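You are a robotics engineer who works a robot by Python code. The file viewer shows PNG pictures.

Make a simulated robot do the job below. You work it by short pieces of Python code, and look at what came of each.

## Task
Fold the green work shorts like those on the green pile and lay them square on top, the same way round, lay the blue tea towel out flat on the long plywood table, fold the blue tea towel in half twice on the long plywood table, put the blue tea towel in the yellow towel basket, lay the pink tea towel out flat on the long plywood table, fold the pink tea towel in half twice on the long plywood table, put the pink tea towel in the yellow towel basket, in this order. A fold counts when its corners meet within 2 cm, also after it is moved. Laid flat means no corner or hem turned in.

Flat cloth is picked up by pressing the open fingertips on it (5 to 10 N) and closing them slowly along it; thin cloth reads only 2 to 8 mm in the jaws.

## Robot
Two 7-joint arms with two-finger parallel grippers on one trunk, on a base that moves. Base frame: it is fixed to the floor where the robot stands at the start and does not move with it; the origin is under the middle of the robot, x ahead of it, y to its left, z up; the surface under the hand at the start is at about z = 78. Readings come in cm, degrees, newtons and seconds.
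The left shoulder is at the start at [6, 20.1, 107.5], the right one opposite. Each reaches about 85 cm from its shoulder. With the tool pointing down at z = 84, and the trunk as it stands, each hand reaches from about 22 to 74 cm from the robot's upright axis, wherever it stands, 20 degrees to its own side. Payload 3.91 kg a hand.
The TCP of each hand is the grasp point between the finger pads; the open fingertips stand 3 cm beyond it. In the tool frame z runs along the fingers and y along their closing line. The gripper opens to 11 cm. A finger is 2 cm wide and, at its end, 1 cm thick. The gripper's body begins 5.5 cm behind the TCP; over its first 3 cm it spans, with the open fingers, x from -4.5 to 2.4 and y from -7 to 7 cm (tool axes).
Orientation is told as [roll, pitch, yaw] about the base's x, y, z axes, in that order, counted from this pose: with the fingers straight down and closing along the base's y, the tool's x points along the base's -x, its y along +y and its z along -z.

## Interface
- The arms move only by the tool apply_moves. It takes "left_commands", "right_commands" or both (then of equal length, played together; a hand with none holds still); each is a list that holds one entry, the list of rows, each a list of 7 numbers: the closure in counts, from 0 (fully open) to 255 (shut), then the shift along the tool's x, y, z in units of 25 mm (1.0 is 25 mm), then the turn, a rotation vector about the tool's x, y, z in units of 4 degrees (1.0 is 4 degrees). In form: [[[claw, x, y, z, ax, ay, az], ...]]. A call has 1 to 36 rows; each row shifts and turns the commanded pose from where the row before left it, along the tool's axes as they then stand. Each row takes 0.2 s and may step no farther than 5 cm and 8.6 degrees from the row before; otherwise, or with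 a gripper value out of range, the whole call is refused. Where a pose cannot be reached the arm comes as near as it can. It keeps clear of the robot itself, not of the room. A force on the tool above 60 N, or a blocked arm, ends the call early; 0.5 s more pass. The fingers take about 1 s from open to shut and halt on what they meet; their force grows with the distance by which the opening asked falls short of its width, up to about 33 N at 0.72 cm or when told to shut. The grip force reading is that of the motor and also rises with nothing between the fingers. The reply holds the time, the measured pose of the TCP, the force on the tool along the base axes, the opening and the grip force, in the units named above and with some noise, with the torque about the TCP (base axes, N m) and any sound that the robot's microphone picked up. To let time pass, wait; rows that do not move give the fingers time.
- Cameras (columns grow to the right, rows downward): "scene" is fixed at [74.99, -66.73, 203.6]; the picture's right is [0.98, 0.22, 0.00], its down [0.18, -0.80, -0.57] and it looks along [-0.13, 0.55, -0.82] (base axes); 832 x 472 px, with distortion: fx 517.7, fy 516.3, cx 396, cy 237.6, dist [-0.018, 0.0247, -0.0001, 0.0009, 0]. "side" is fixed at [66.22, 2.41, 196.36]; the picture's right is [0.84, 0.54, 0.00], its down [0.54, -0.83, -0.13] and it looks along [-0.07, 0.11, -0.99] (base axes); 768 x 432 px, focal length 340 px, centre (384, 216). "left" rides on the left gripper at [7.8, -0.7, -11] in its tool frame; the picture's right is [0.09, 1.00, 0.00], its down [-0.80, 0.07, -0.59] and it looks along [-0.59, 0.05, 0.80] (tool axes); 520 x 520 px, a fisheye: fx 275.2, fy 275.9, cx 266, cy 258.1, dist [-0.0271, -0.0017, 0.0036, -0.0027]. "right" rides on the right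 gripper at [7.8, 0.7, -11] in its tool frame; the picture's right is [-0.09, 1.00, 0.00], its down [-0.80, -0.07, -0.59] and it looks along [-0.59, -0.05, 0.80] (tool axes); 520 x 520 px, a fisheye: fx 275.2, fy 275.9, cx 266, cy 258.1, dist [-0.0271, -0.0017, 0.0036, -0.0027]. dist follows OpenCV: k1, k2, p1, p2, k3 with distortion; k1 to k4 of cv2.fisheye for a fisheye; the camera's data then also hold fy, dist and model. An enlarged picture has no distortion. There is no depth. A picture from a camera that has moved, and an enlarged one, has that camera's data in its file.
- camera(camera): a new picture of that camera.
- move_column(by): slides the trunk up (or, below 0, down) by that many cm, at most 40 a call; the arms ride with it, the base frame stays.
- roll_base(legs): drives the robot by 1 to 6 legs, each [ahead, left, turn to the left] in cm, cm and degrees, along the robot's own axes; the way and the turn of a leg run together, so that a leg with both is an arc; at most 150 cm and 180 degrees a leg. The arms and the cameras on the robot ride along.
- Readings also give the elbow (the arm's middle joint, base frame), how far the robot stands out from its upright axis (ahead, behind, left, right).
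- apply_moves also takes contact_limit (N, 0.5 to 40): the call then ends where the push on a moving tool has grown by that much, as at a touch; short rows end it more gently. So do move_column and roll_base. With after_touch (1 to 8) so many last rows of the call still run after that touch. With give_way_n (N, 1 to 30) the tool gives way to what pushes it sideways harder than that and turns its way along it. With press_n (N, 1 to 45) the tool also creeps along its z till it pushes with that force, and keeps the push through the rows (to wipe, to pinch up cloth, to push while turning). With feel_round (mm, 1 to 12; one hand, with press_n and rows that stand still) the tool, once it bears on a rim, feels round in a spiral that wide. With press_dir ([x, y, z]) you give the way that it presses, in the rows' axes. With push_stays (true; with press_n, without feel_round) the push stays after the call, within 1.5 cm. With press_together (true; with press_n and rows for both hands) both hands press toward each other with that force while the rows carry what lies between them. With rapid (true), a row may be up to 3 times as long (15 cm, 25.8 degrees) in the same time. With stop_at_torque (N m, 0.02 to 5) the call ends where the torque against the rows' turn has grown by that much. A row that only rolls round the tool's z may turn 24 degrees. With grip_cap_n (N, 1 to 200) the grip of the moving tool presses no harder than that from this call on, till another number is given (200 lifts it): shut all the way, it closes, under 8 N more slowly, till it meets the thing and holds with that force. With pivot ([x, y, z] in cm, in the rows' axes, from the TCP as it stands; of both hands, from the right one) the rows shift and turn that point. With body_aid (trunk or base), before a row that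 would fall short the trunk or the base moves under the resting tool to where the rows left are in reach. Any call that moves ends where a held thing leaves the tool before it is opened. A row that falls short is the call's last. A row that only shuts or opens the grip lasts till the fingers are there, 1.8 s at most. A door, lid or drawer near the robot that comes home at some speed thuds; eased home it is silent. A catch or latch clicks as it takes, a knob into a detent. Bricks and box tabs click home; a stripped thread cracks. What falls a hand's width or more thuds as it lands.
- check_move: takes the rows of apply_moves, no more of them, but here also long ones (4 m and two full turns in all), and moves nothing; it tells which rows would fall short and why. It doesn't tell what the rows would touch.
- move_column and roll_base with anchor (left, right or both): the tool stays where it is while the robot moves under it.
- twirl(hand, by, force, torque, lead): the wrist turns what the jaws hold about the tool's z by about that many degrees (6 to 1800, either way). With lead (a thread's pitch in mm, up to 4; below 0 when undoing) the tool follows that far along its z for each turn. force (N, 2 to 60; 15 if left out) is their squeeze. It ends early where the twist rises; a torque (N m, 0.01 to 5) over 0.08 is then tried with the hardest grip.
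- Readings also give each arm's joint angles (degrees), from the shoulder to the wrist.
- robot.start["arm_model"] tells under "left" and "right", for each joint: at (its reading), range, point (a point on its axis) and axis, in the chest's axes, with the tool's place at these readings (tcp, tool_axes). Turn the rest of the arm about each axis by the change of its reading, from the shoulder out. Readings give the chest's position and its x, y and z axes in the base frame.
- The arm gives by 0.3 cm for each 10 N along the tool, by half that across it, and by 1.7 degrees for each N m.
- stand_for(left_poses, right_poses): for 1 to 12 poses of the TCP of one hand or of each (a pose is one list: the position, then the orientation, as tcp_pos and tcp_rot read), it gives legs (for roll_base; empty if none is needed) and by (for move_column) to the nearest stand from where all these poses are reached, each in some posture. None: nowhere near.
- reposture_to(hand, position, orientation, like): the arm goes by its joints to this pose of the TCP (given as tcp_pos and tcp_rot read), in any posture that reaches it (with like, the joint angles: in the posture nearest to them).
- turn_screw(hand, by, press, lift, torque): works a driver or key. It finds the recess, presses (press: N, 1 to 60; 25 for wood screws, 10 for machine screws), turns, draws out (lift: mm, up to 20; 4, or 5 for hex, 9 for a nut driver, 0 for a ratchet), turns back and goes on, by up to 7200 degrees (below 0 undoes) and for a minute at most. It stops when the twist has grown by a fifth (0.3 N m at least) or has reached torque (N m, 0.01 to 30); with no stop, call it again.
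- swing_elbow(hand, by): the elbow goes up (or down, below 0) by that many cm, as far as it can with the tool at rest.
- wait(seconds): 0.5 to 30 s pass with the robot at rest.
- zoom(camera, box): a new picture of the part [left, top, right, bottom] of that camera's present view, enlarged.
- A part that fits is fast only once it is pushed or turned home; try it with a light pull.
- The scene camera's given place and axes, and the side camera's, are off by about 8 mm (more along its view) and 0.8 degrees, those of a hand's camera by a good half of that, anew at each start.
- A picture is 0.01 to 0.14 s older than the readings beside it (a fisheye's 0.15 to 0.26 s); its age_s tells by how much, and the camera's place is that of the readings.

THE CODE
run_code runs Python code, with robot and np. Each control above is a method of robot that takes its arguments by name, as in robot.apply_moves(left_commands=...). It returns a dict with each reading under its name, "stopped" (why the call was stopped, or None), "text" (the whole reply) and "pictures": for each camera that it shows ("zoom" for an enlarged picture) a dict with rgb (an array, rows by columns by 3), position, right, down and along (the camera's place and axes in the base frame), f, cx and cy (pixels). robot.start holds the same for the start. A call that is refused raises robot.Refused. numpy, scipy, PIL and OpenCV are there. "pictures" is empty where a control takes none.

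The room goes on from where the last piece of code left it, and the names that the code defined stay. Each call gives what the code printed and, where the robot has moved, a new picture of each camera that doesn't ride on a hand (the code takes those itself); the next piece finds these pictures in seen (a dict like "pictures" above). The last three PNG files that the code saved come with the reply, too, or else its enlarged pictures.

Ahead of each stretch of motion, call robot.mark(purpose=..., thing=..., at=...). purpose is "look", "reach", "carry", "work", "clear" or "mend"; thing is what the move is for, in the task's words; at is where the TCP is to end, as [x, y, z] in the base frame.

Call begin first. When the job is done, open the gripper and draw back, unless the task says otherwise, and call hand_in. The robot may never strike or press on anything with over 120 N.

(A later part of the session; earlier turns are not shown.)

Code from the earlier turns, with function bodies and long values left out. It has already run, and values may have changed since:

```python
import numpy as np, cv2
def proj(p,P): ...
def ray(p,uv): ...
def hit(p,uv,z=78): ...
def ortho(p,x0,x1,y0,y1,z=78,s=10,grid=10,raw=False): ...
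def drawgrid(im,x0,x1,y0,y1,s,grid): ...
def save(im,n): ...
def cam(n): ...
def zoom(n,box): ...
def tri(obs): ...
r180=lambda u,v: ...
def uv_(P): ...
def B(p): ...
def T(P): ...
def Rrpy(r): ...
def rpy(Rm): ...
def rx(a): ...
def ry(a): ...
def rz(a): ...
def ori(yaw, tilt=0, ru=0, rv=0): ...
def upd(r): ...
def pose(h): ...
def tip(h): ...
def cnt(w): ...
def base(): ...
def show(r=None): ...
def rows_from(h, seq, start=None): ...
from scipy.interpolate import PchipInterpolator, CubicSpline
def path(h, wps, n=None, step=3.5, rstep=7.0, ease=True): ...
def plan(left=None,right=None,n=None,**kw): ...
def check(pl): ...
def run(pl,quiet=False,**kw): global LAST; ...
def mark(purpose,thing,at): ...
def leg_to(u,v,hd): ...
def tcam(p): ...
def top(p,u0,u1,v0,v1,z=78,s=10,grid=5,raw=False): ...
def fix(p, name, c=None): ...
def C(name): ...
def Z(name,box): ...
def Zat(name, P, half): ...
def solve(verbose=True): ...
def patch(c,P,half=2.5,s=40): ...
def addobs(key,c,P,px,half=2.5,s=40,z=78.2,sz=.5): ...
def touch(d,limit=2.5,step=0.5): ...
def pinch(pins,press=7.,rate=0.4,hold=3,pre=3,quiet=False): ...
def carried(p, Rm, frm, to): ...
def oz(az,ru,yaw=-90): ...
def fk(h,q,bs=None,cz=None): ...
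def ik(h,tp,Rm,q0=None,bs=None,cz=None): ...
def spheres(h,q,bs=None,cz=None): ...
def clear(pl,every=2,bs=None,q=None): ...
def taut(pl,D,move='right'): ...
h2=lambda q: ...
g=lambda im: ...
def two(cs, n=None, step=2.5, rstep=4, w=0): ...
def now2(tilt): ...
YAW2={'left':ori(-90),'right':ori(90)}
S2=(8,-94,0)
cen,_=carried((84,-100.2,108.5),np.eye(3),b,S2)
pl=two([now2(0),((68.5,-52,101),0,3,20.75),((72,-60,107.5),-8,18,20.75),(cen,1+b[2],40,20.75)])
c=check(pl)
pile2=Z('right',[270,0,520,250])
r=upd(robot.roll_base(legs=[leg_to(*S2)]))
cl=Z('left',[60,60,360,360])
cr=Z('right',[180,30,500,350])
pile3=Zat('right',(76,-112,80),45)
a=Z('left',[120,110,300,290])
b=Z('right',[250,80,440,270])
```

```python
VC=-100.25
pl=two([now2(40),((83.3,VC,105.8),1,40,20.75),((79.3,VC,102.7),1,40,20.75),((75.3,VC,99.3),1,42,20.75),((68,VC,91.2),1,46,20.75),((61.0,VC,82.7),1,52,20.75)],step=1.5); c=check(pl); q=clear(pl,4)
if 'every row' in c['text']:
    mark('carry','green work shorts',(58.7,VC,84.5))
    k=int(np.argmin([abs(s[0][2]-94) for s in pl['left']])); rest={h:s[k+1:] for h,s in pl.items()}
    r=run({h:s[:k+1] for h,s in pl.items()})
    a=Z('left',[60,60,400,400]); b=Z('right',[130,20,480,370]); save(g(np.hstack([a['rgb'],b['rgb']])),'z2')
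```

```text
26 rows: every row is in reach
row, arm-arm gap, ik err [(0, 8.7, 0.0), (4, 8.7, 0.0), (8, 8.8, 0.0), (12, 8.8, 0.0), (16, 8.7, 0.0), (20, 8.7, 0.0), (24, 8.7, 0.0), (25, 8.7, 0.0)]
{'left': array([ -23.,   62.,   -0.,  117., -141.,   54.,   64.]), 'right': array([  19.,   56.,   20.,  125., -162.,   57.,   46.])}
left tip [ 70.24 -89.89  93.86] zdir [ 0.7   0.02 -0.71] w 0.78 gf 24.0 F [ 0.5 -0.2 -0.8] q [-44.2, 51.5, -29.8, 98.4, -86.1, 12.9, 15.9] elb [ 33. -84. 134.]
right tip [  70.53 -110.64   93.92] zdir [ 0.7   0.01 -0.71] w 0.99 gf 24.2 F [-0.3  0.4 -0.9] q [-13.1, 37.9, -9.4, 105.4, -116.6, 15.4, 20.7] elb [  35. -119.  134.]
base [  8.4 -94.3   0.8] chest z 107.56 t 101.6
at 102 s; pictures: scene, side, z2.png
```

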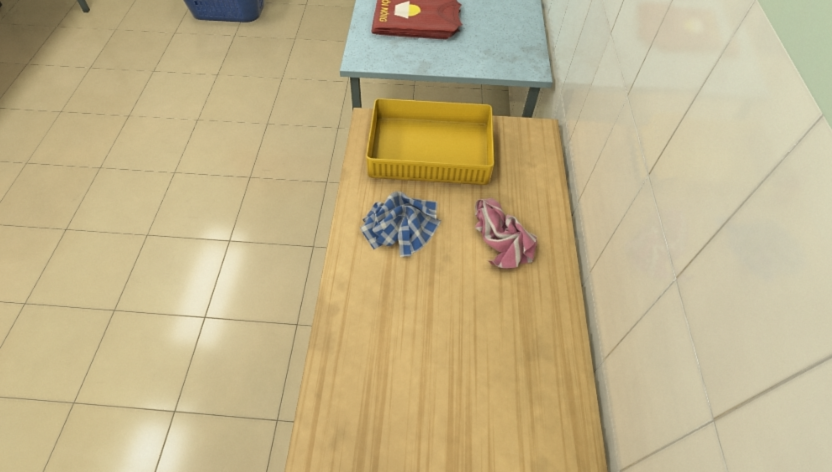

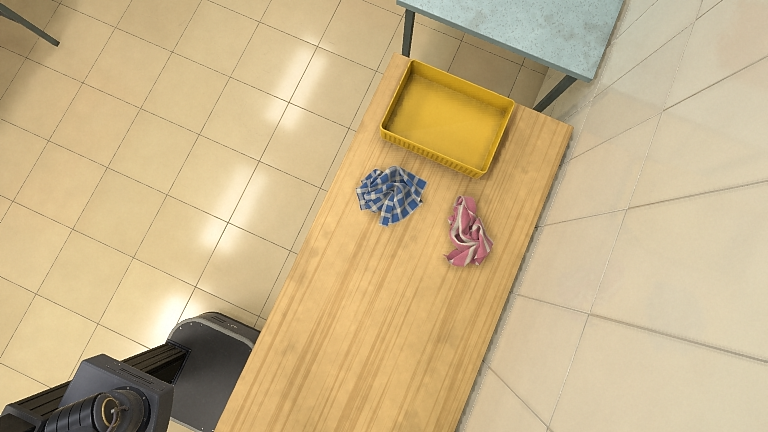

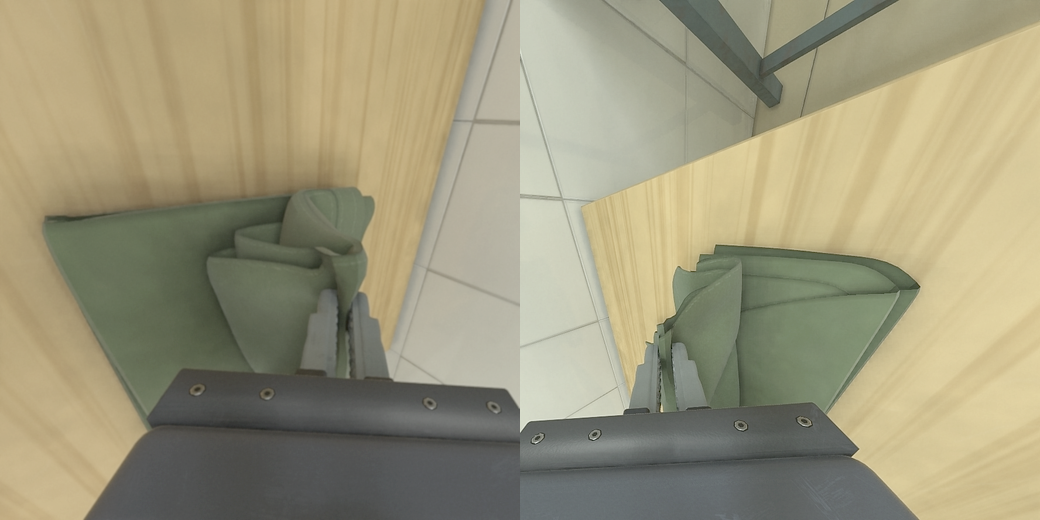

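```python
a=Z('left',[170,140,300,270]); b=Z('right',[255,150,365,260]); save(g(cv2.resize(np.hstack([a['rgb'],b['rgb']]),None,fx=1.5,fy=1.5,interpolation=cv2.INTER_CUBIC)),'z2')
save(g(np.hstack([ortho(a,62,90,-100,-80,81.5,28,2),ortho(b,62,90,-120,-100,81.2,28,2)])),'o1')
```

```text
at 102 s; pictures: z2.png, o1.png
```

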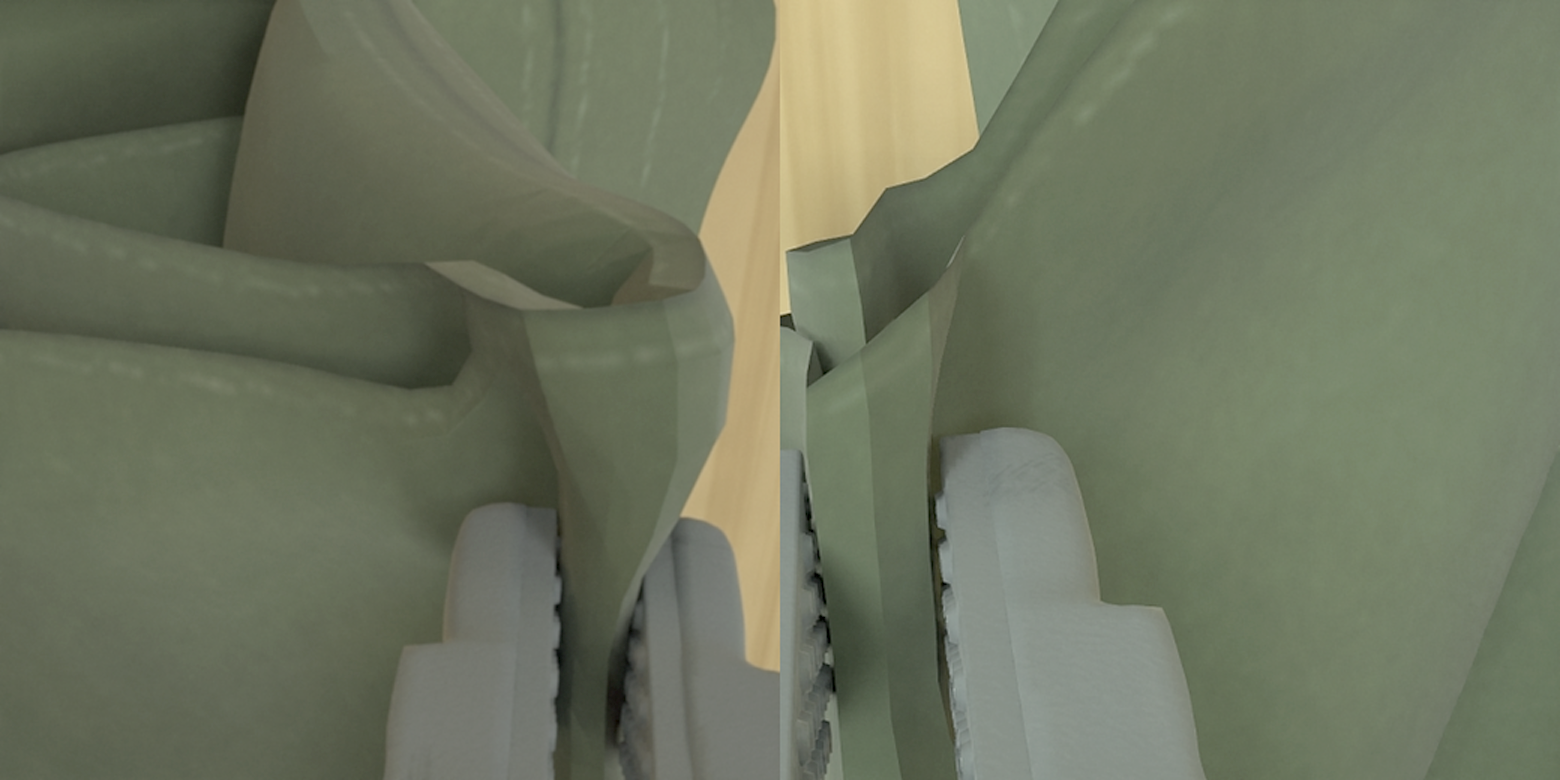

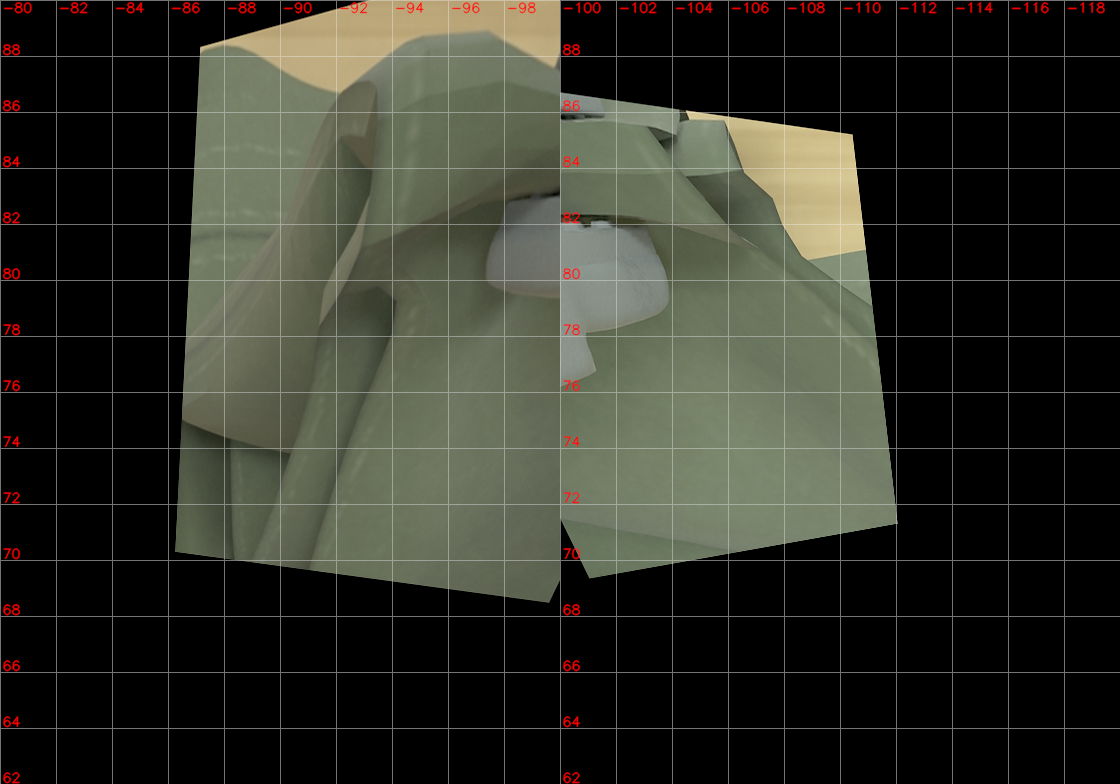

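```python
a=Zat('left',(76,-88,82),85); b=Zat('right',(76,-113,82),65); save(g(cv2.resize(np.hstack([a['rgb'],b['rgb']]),None,fx=1.5,fy=1.5,interpolation=cv2.INTER_CUBIC)),'z2')
save(g(np.hstack([ortho(a,62,90,-100,-80,81.5,28,2),ortho(b,62,90,-120,-100,81.2,28,2)])),'o1')
```

```text
at 102 s; pictures: z2.png, o1.png
```

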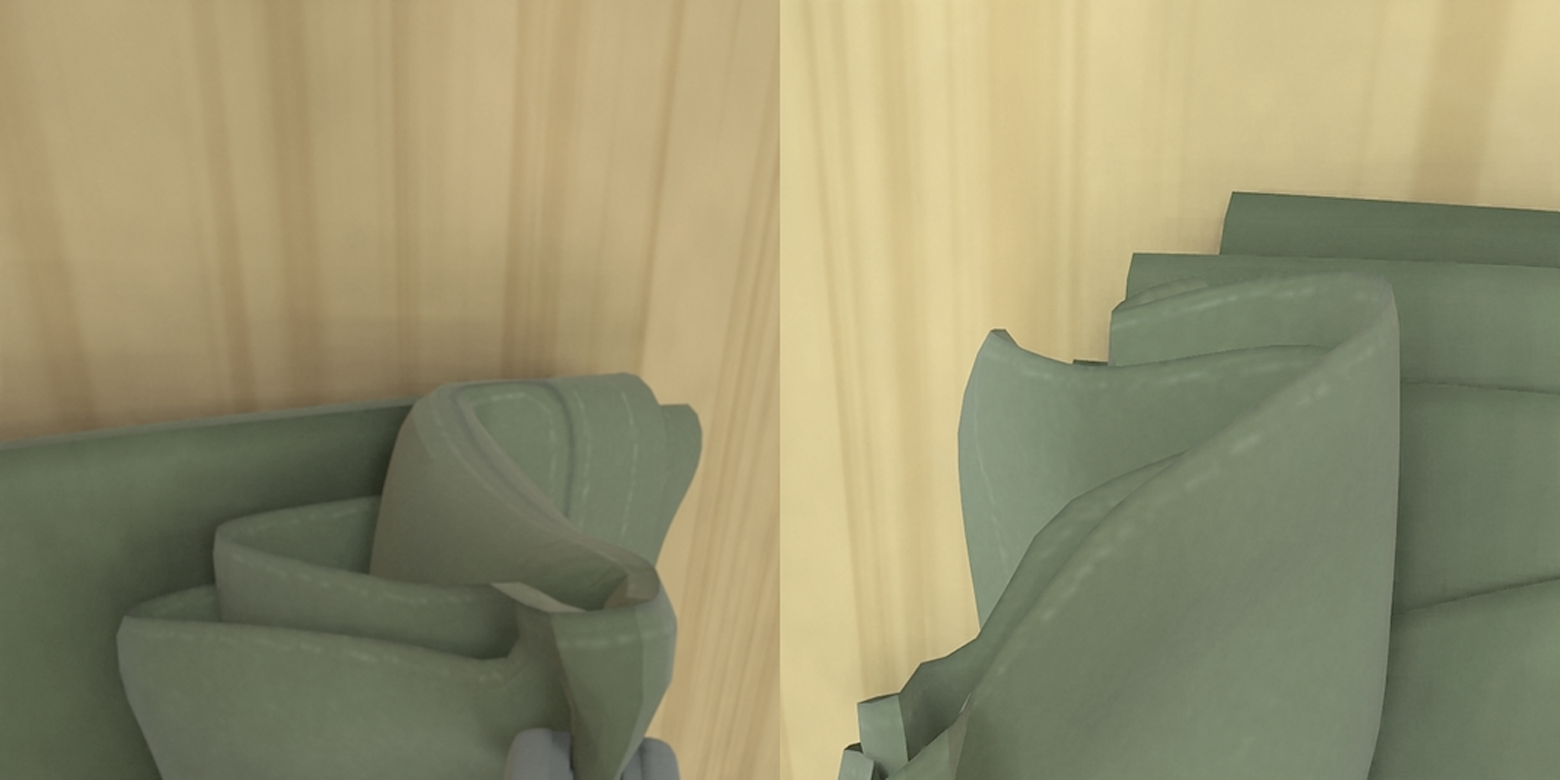

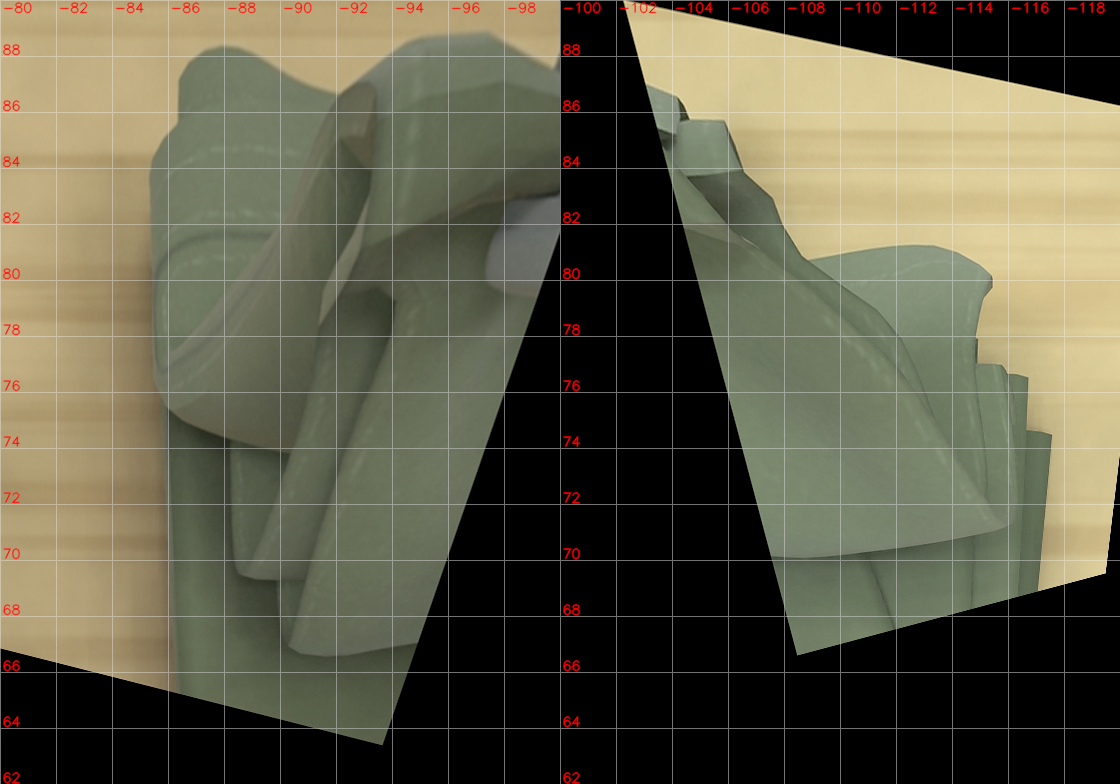

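```python
pl=two([now2(44),((76,VC,101.5),1,42,20.75),((82.5,VC,107.5),1,42,20.75),((88,VC,106),1,44,20.75)],step=2.0); c=check(pl)
if 'every row' in c['text']:
    mark('mend','green work shorts',(86,VC,108))
    r=run(pl)
    a=Z('left',[100,90,320,310]); b=Z('right',[230,60,470,300]); save(g(np.hstack([a['rgb'],b['rgb']])),'z2')
    a=Zat('left',(86,-88,87),40); b=Zat('right',(86,-116,87),40); save(g(np.hstack([a['rgb'],b['rgb']])),'z1')
```

```text
15 rows: every row is in reach
left tip [ 87.8  -89.86 105.98] zdir [ 0.69  0.01 -0.72] w 0.78 gf 24.6 F [ 0.5  0.3 -2.3] q [-18.5, 62.4, 5.0, 39.9, -46.6, 47.0, -54.9] elb [ 43. -77. 126.]
right tip [  88.22 -110.68  106.03] zdir [ 0.7   0.02 -0.72] w 0.96 gf 23.7 F [-0.4  0.2 -1.2] q [-2.6, 53.4, 13.2, 49.6, -46.9, 40.9, -66.1] elb [  42. -120.  127.]
base [  8.4 -94.3   0.8] chest z 107.49 t 105.3
at 108 s; pictures: scene, side, z2.png, z1.png
```

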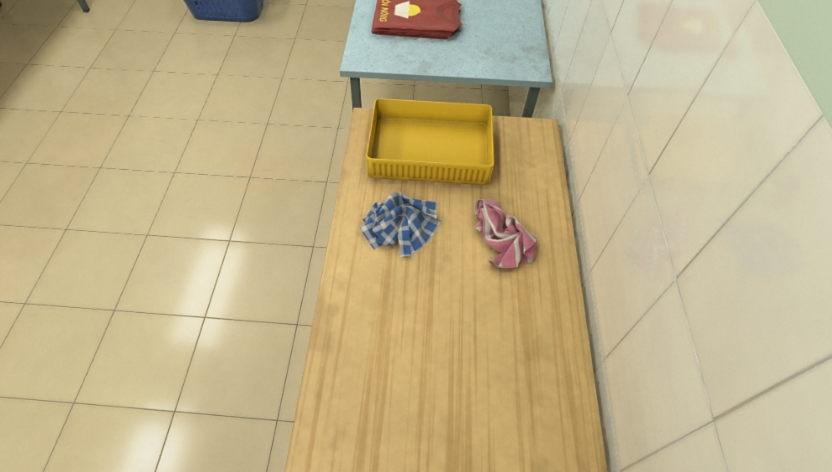

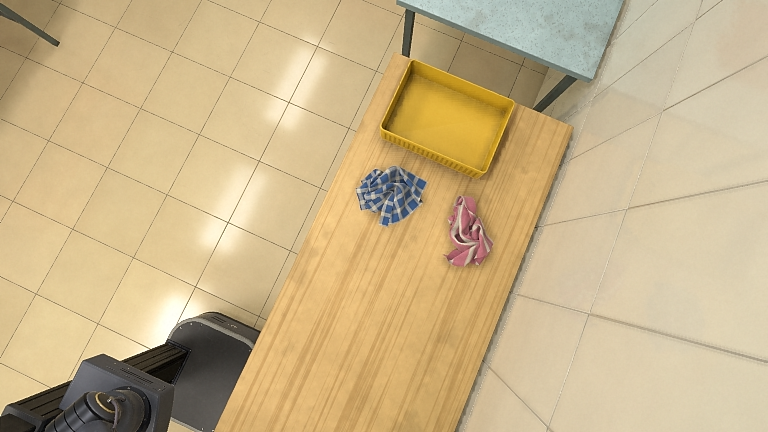

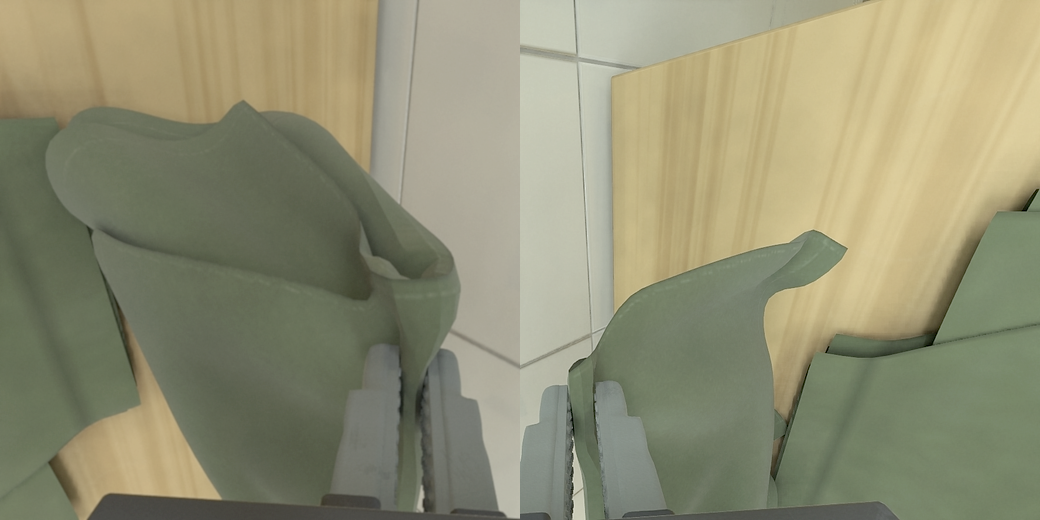

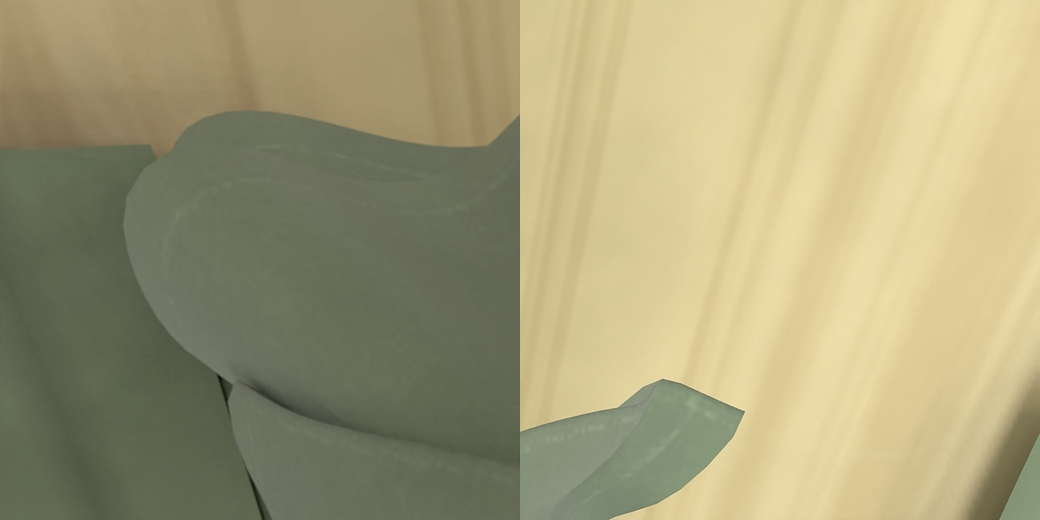

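```python
cl=C('left'); cr=C('right'); save(g(cv2.resize(np.hstack([cl['rgb'][40:330,60:350],cr['rgb'][40:330,200:490]]),None,fx=2.6,fy=2.6,interpolation=cv2.INTER_CUBIC)),'z1')
a=Z('left',[120,110,290,280]); save(cv2.resize(np.clip((a['rgb'].astype(float)-35)*2.6,0,255).astype(np.uint8),None,fx=2,fy=2,interpolation=cv2.INTER_CUBIC),'z2')
b=Zat('right',(86,-100,82),45); save(g(b['rgb']),'z3')
```

```text
at 108 s; pictures: z1.png, z2.png, z3.png
```

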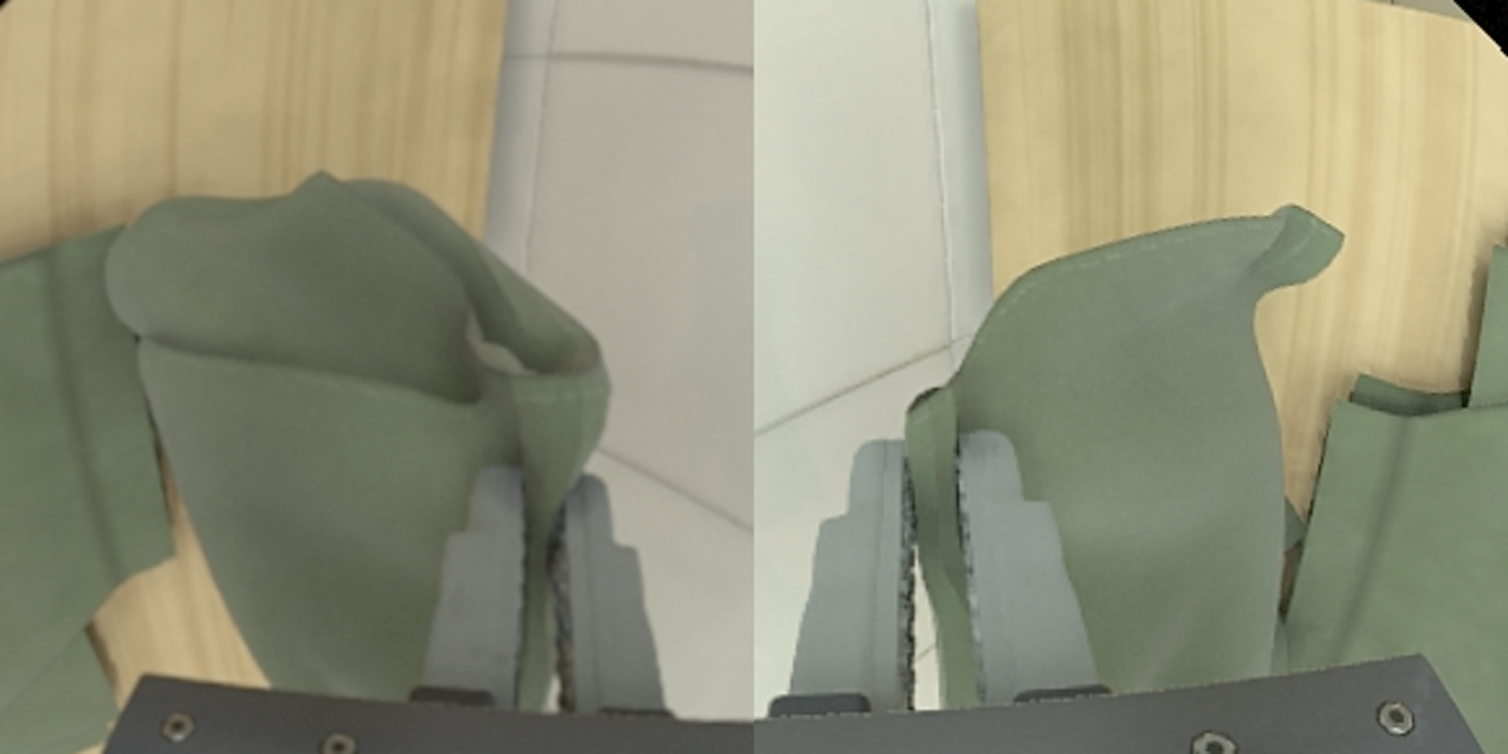

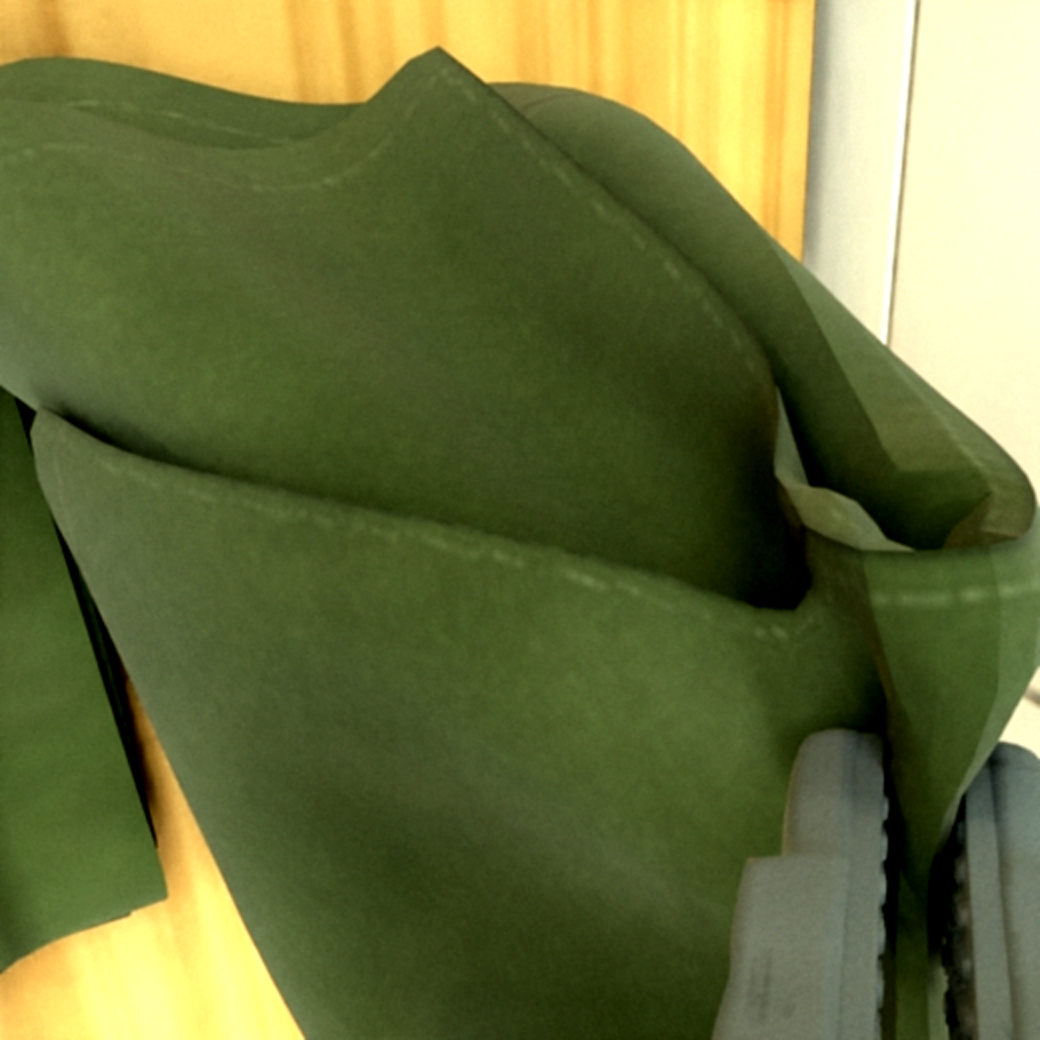

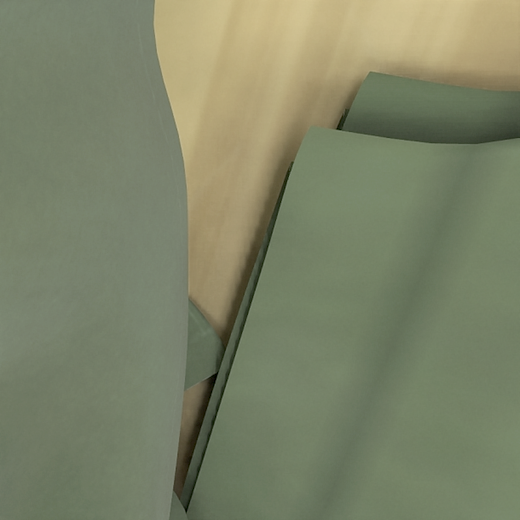

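```python
pl=two([now2(44),((86.5,VC,112),1,48,20.75),((78,VC+4,118),1,50,20.75)],step=2.5); c=check(pl)
if 'every row' in c['text']:
    mark('mend','green work shorts',(76,-42,120))
    r=run(pl,quiet=True)
    r=upd(robot.roll_base(legs=[leg_to(2,-42,0)])); show(r)
    cl=C('left'); cr=C('right'); save(g(np.hstack([cl['rgb'],cr['rgb']])),'z1')
    save(g(Zat('side',(72,-42,98),110)['rgb']),'z2'); save(g(Zat('scene',(72,-42,98),130)['rgb']),'z3')
```

```text
9 rows: every row is in reach
left tip [ 71.76 -34.62 117.97] zdir [ 0.77 -0.   -0.64] w 0.78 gf 24.1 F [ 0.6  0.4 -2.7] q [-24.1, 34.7, 0.5, 70.1, -51.0, 42.3, -45.7] elb [ 26. -20. 136.]
right tip [ 71.95 -55.31 117.94] zdir [ 0.76  0.   -0.65] w 0.96 gf 23.3 F [-0.2  0.  -1.4] q [-13.5, 31.6, 8.8, 71.7, -52.0, 41.7, -51.3] elb [ 25. -68. 136.]
base [  2.2 -41.9  -0.2] chest z 107.49 t 113.8
at 117 s; pictures: scene, side, z1.png, z2.png, z3.png
```

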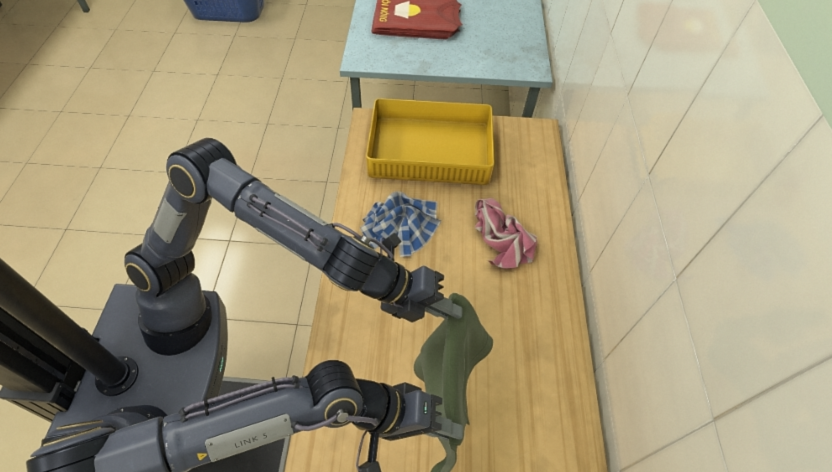

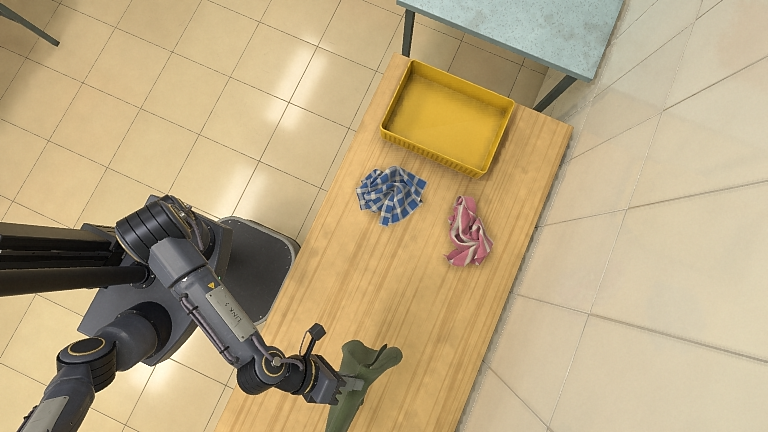

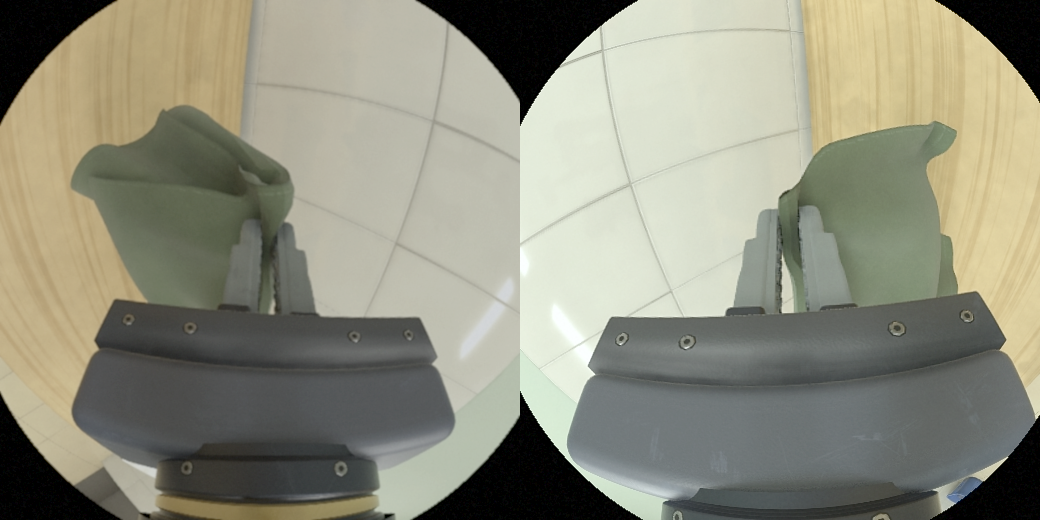

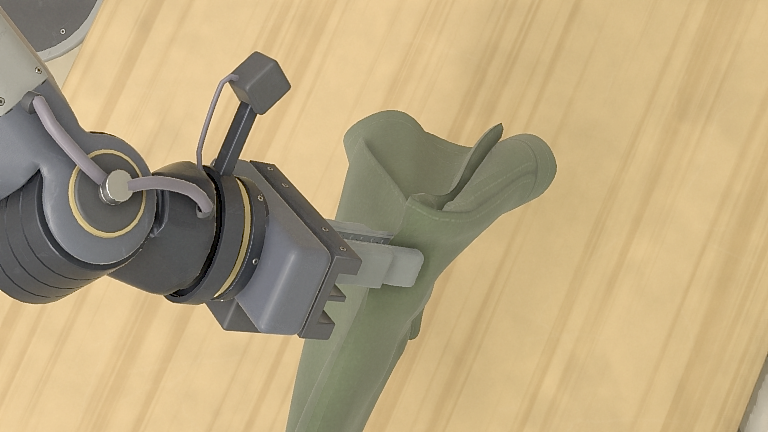

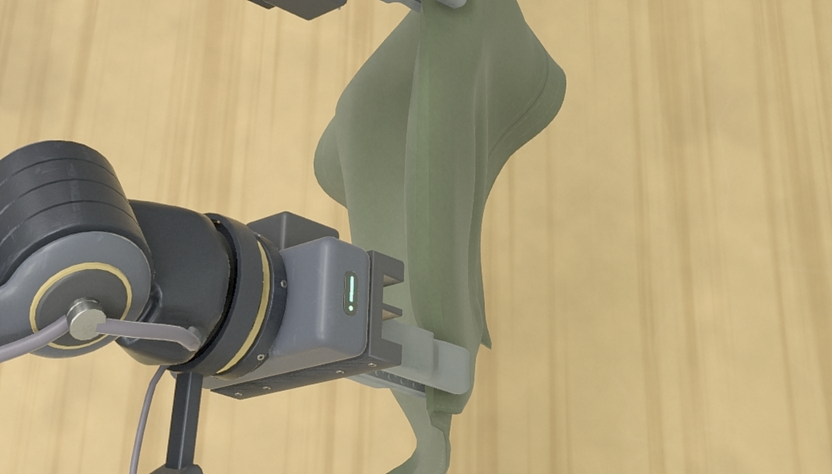

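```python
V0=-45.0
pl=two([now2(50),((69,V0,114),0,48,20.75),((77,V0,108.5),0,46,20.75),((73,V0,104),0,44,20.75),((68,V0,99.5),0,42,20.75),((50,V0,80.5),0,42,20.75)],step=2.2); c=check(pl)
if 'every row' in c['text']:
    mark('mend','green work shorts',(48,V0,83))
    k=int(np.argmin([abs(s[0][2]-98) for s in pl['left']])); rest={h:s[k+1:] for h,s in pl.items()}
    r=run({h:s[:k+1] for h,s in pl.items()})
    save(g(Zat('side',(72,-40,85),90)['rgb']),'z2'); save(g(Zat('scene',(72,-40,85),110)['rgb']),'z3')
    cl=C('left'); cr=C('right'); save(g(np.hstack([cl['rgb'],cr['rgb']])),'z1')
```

```text
27 rows: every row is in reach
left tip [ 66.19 -34.57  97.53] zdir [ 0.67  0.   -0.75] w 0.78 gf 23.8 F [ 0.2  0.4 -0.9] q [-30.8, 42.9, -16.8, 94.0, -65.0, 20.1, -17.7] elb [ 28. -24. 135.]
right tip [ 66.21 -55.34  97.68] zdir [ 0.67 -0.   -0.74] w 0.96 gf 23.5 F [-0.4  0.5 -1. ] q [-20.6, 38.2, -11.3, 96.8, -70.6, 18.3, -20.7] elb [ 28. -64. 135.]
base [  2.2 -41.8  -0.2] chest z 107.49 t 121.5
at 123 s; pictures: scene, side, z2.png, z3.png, z1.png
```

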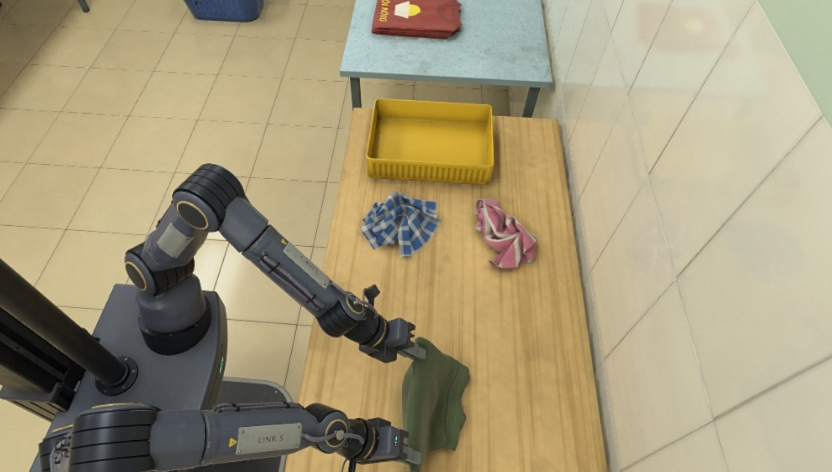

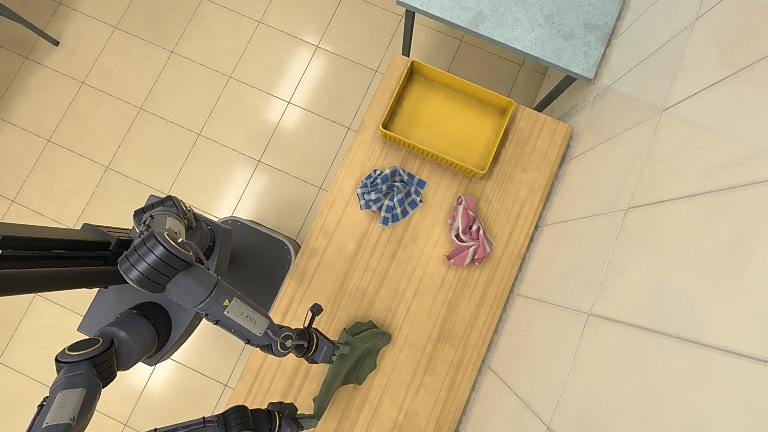

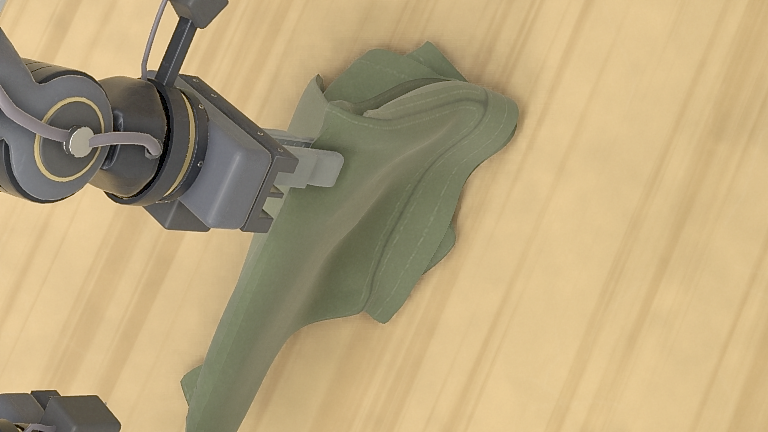

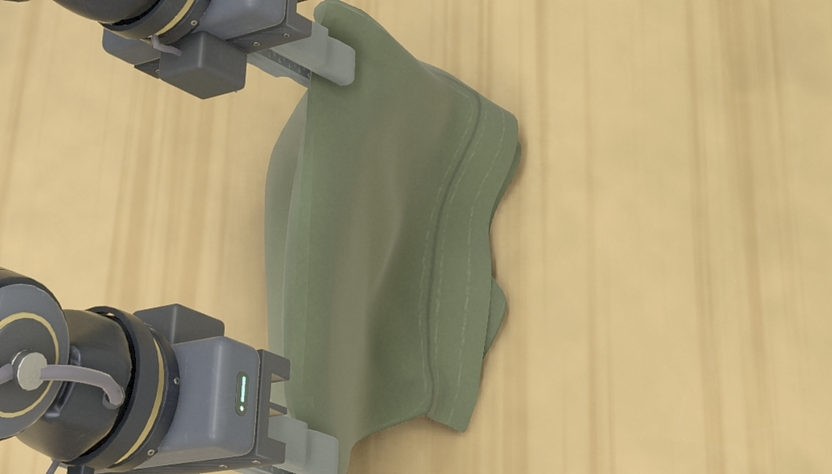

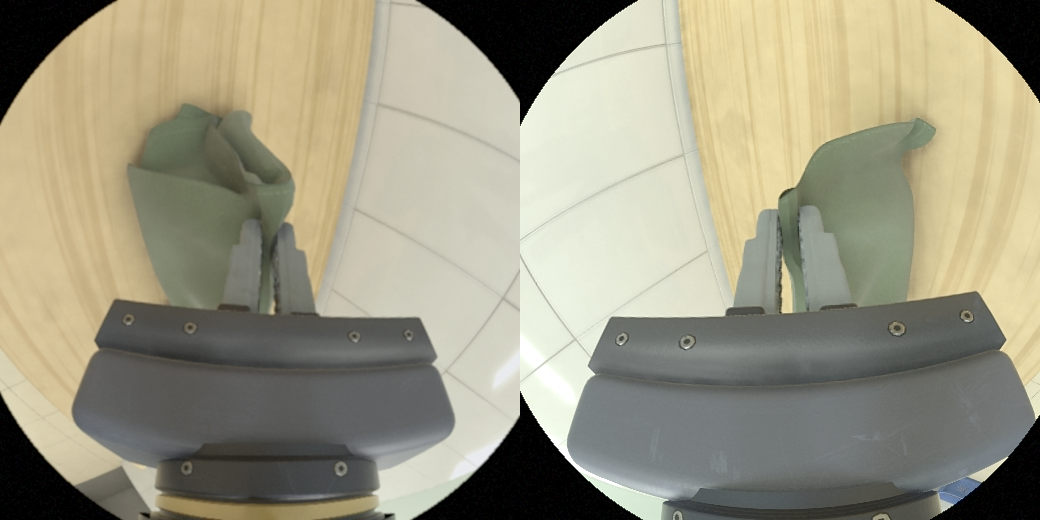

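```python
r=run(rest,quiet=True)
pl={}
for h in('left','right'):
    p=tip(h); Rm=pose(h)[1]; pl[h]=[(p+[0,0,.3*i],Rm,w) for i,w in enumerate((1.6,2.6,3.0,3.0))]+[(p+[0,0,1]-d*Rm[:,2],Rm,3.0) for d in(1,2.5,4.5,6.5,8)]
mark('clear','green work shorts',(44,V0,88)); c=check(pl); r=run(pl)
sz=Zat('side',(63,-42,80),100); save(g(ortho(sz,40,90,-70,-20,78.8,20,5)),'o1'); save(g(Zat('scene',(66,-40,80),110)['rgb']),'z3')
```

```text
9 rows: every row is in reach
left tip [ 44.64 -34.62  87.38] zdir [ 0.67 -0.   -0.74] w 3.07 gf 0.0 F [ 0.6  0.6 -0.5] q [-83.7, 76.4, -62.8, 136.8, -29.5, -29.7, -7.7] elb [ 12. -50. 126.]
right tip [ 44.65 -55.26  87.35] zdir [ 0.67  0.   -0.75] w 3.07 gf 0.1 F [-0.4 -0.2 -0.7] q [-10.6, 39.0, 5.3, 140.9, -142.0, 47.2, 57.8] elb [ 29. -68. 134.]
base [  2.2 -41.8  -0.2] chest z 107.55 t 129.0
at 129 s; pictures: scene, side, o1.png, z3.png
```

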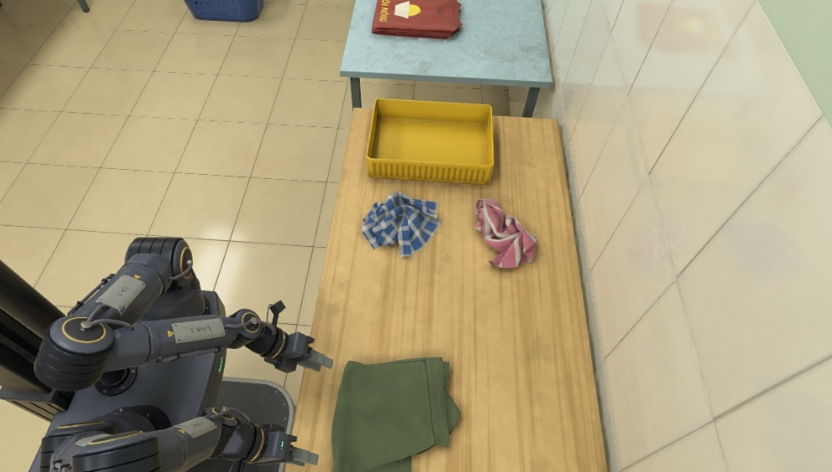

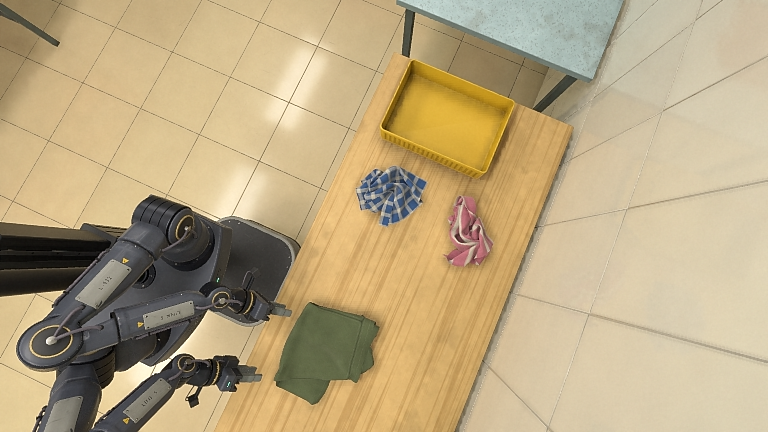

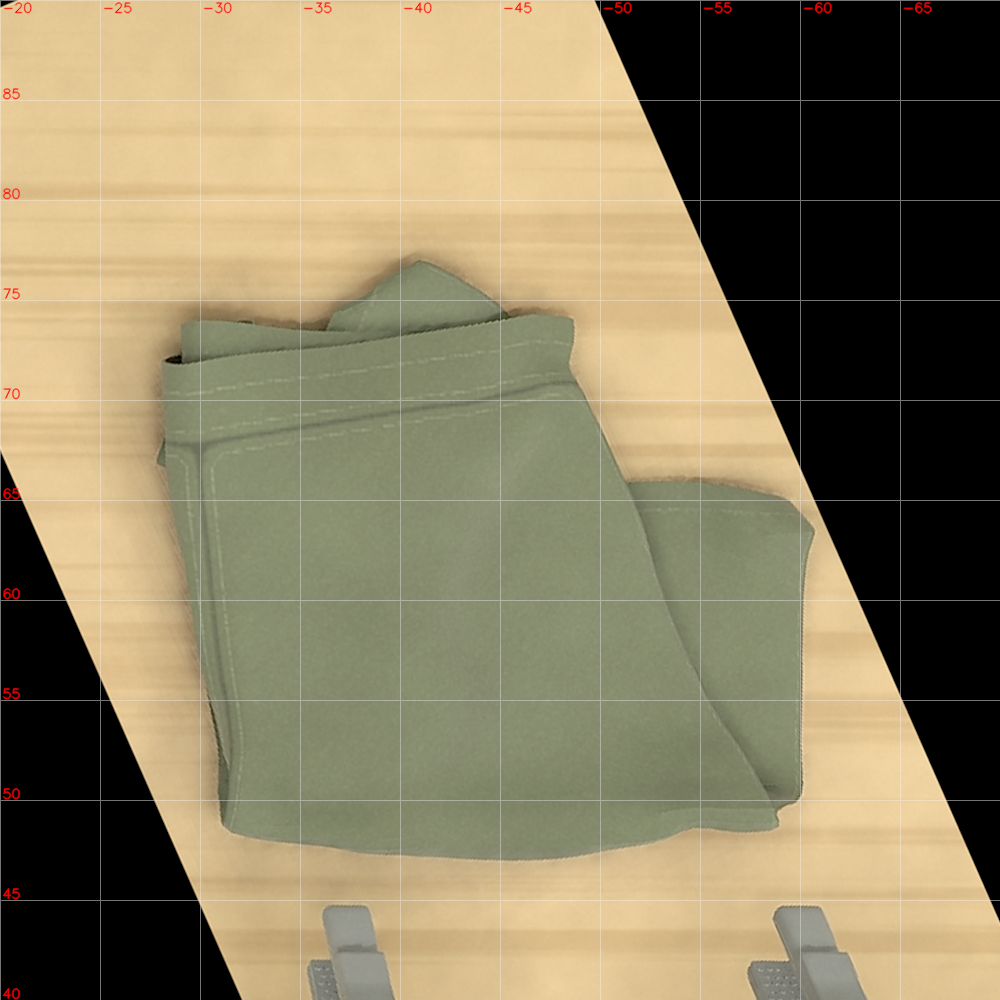

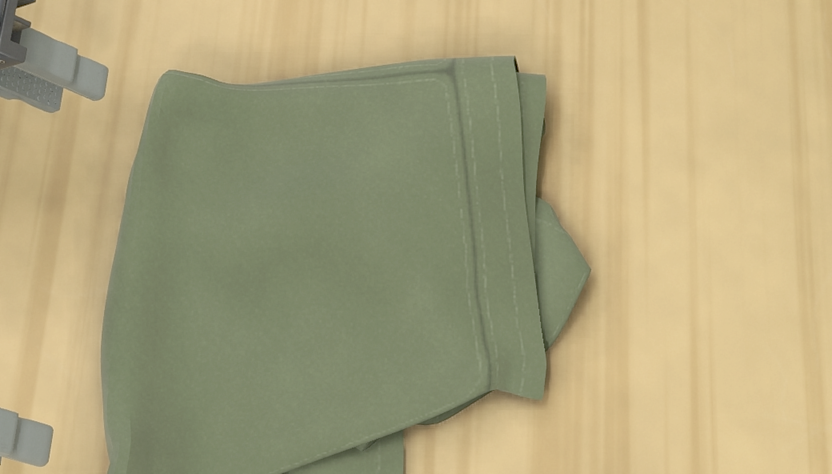

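```python
s1=Zat('side',(70,-48,80),24); s2=Zat('scene',(70,-48,80),32); s3=Zat('right',(70,-48,80),30)
save(cv2.resize(g(s1['rgb']),None,fx=1.4,fy=1.4,interpolation=cv2.INTER_CUBIC),'z1'); save(cv2.resize(g(s2['rgb']),None,fx=1.4,fy=1.4,interpolation=cv2.INTER_CUBIC),'z2'); save(cv2.resize(g(s3['rgb']),None,fx=1.4,fy=1.4,interpolation=cv2.INTER_CUBIC),'z3')
```

```text
at 129 s; pictures: z1.png, z2.png, z3.png
```

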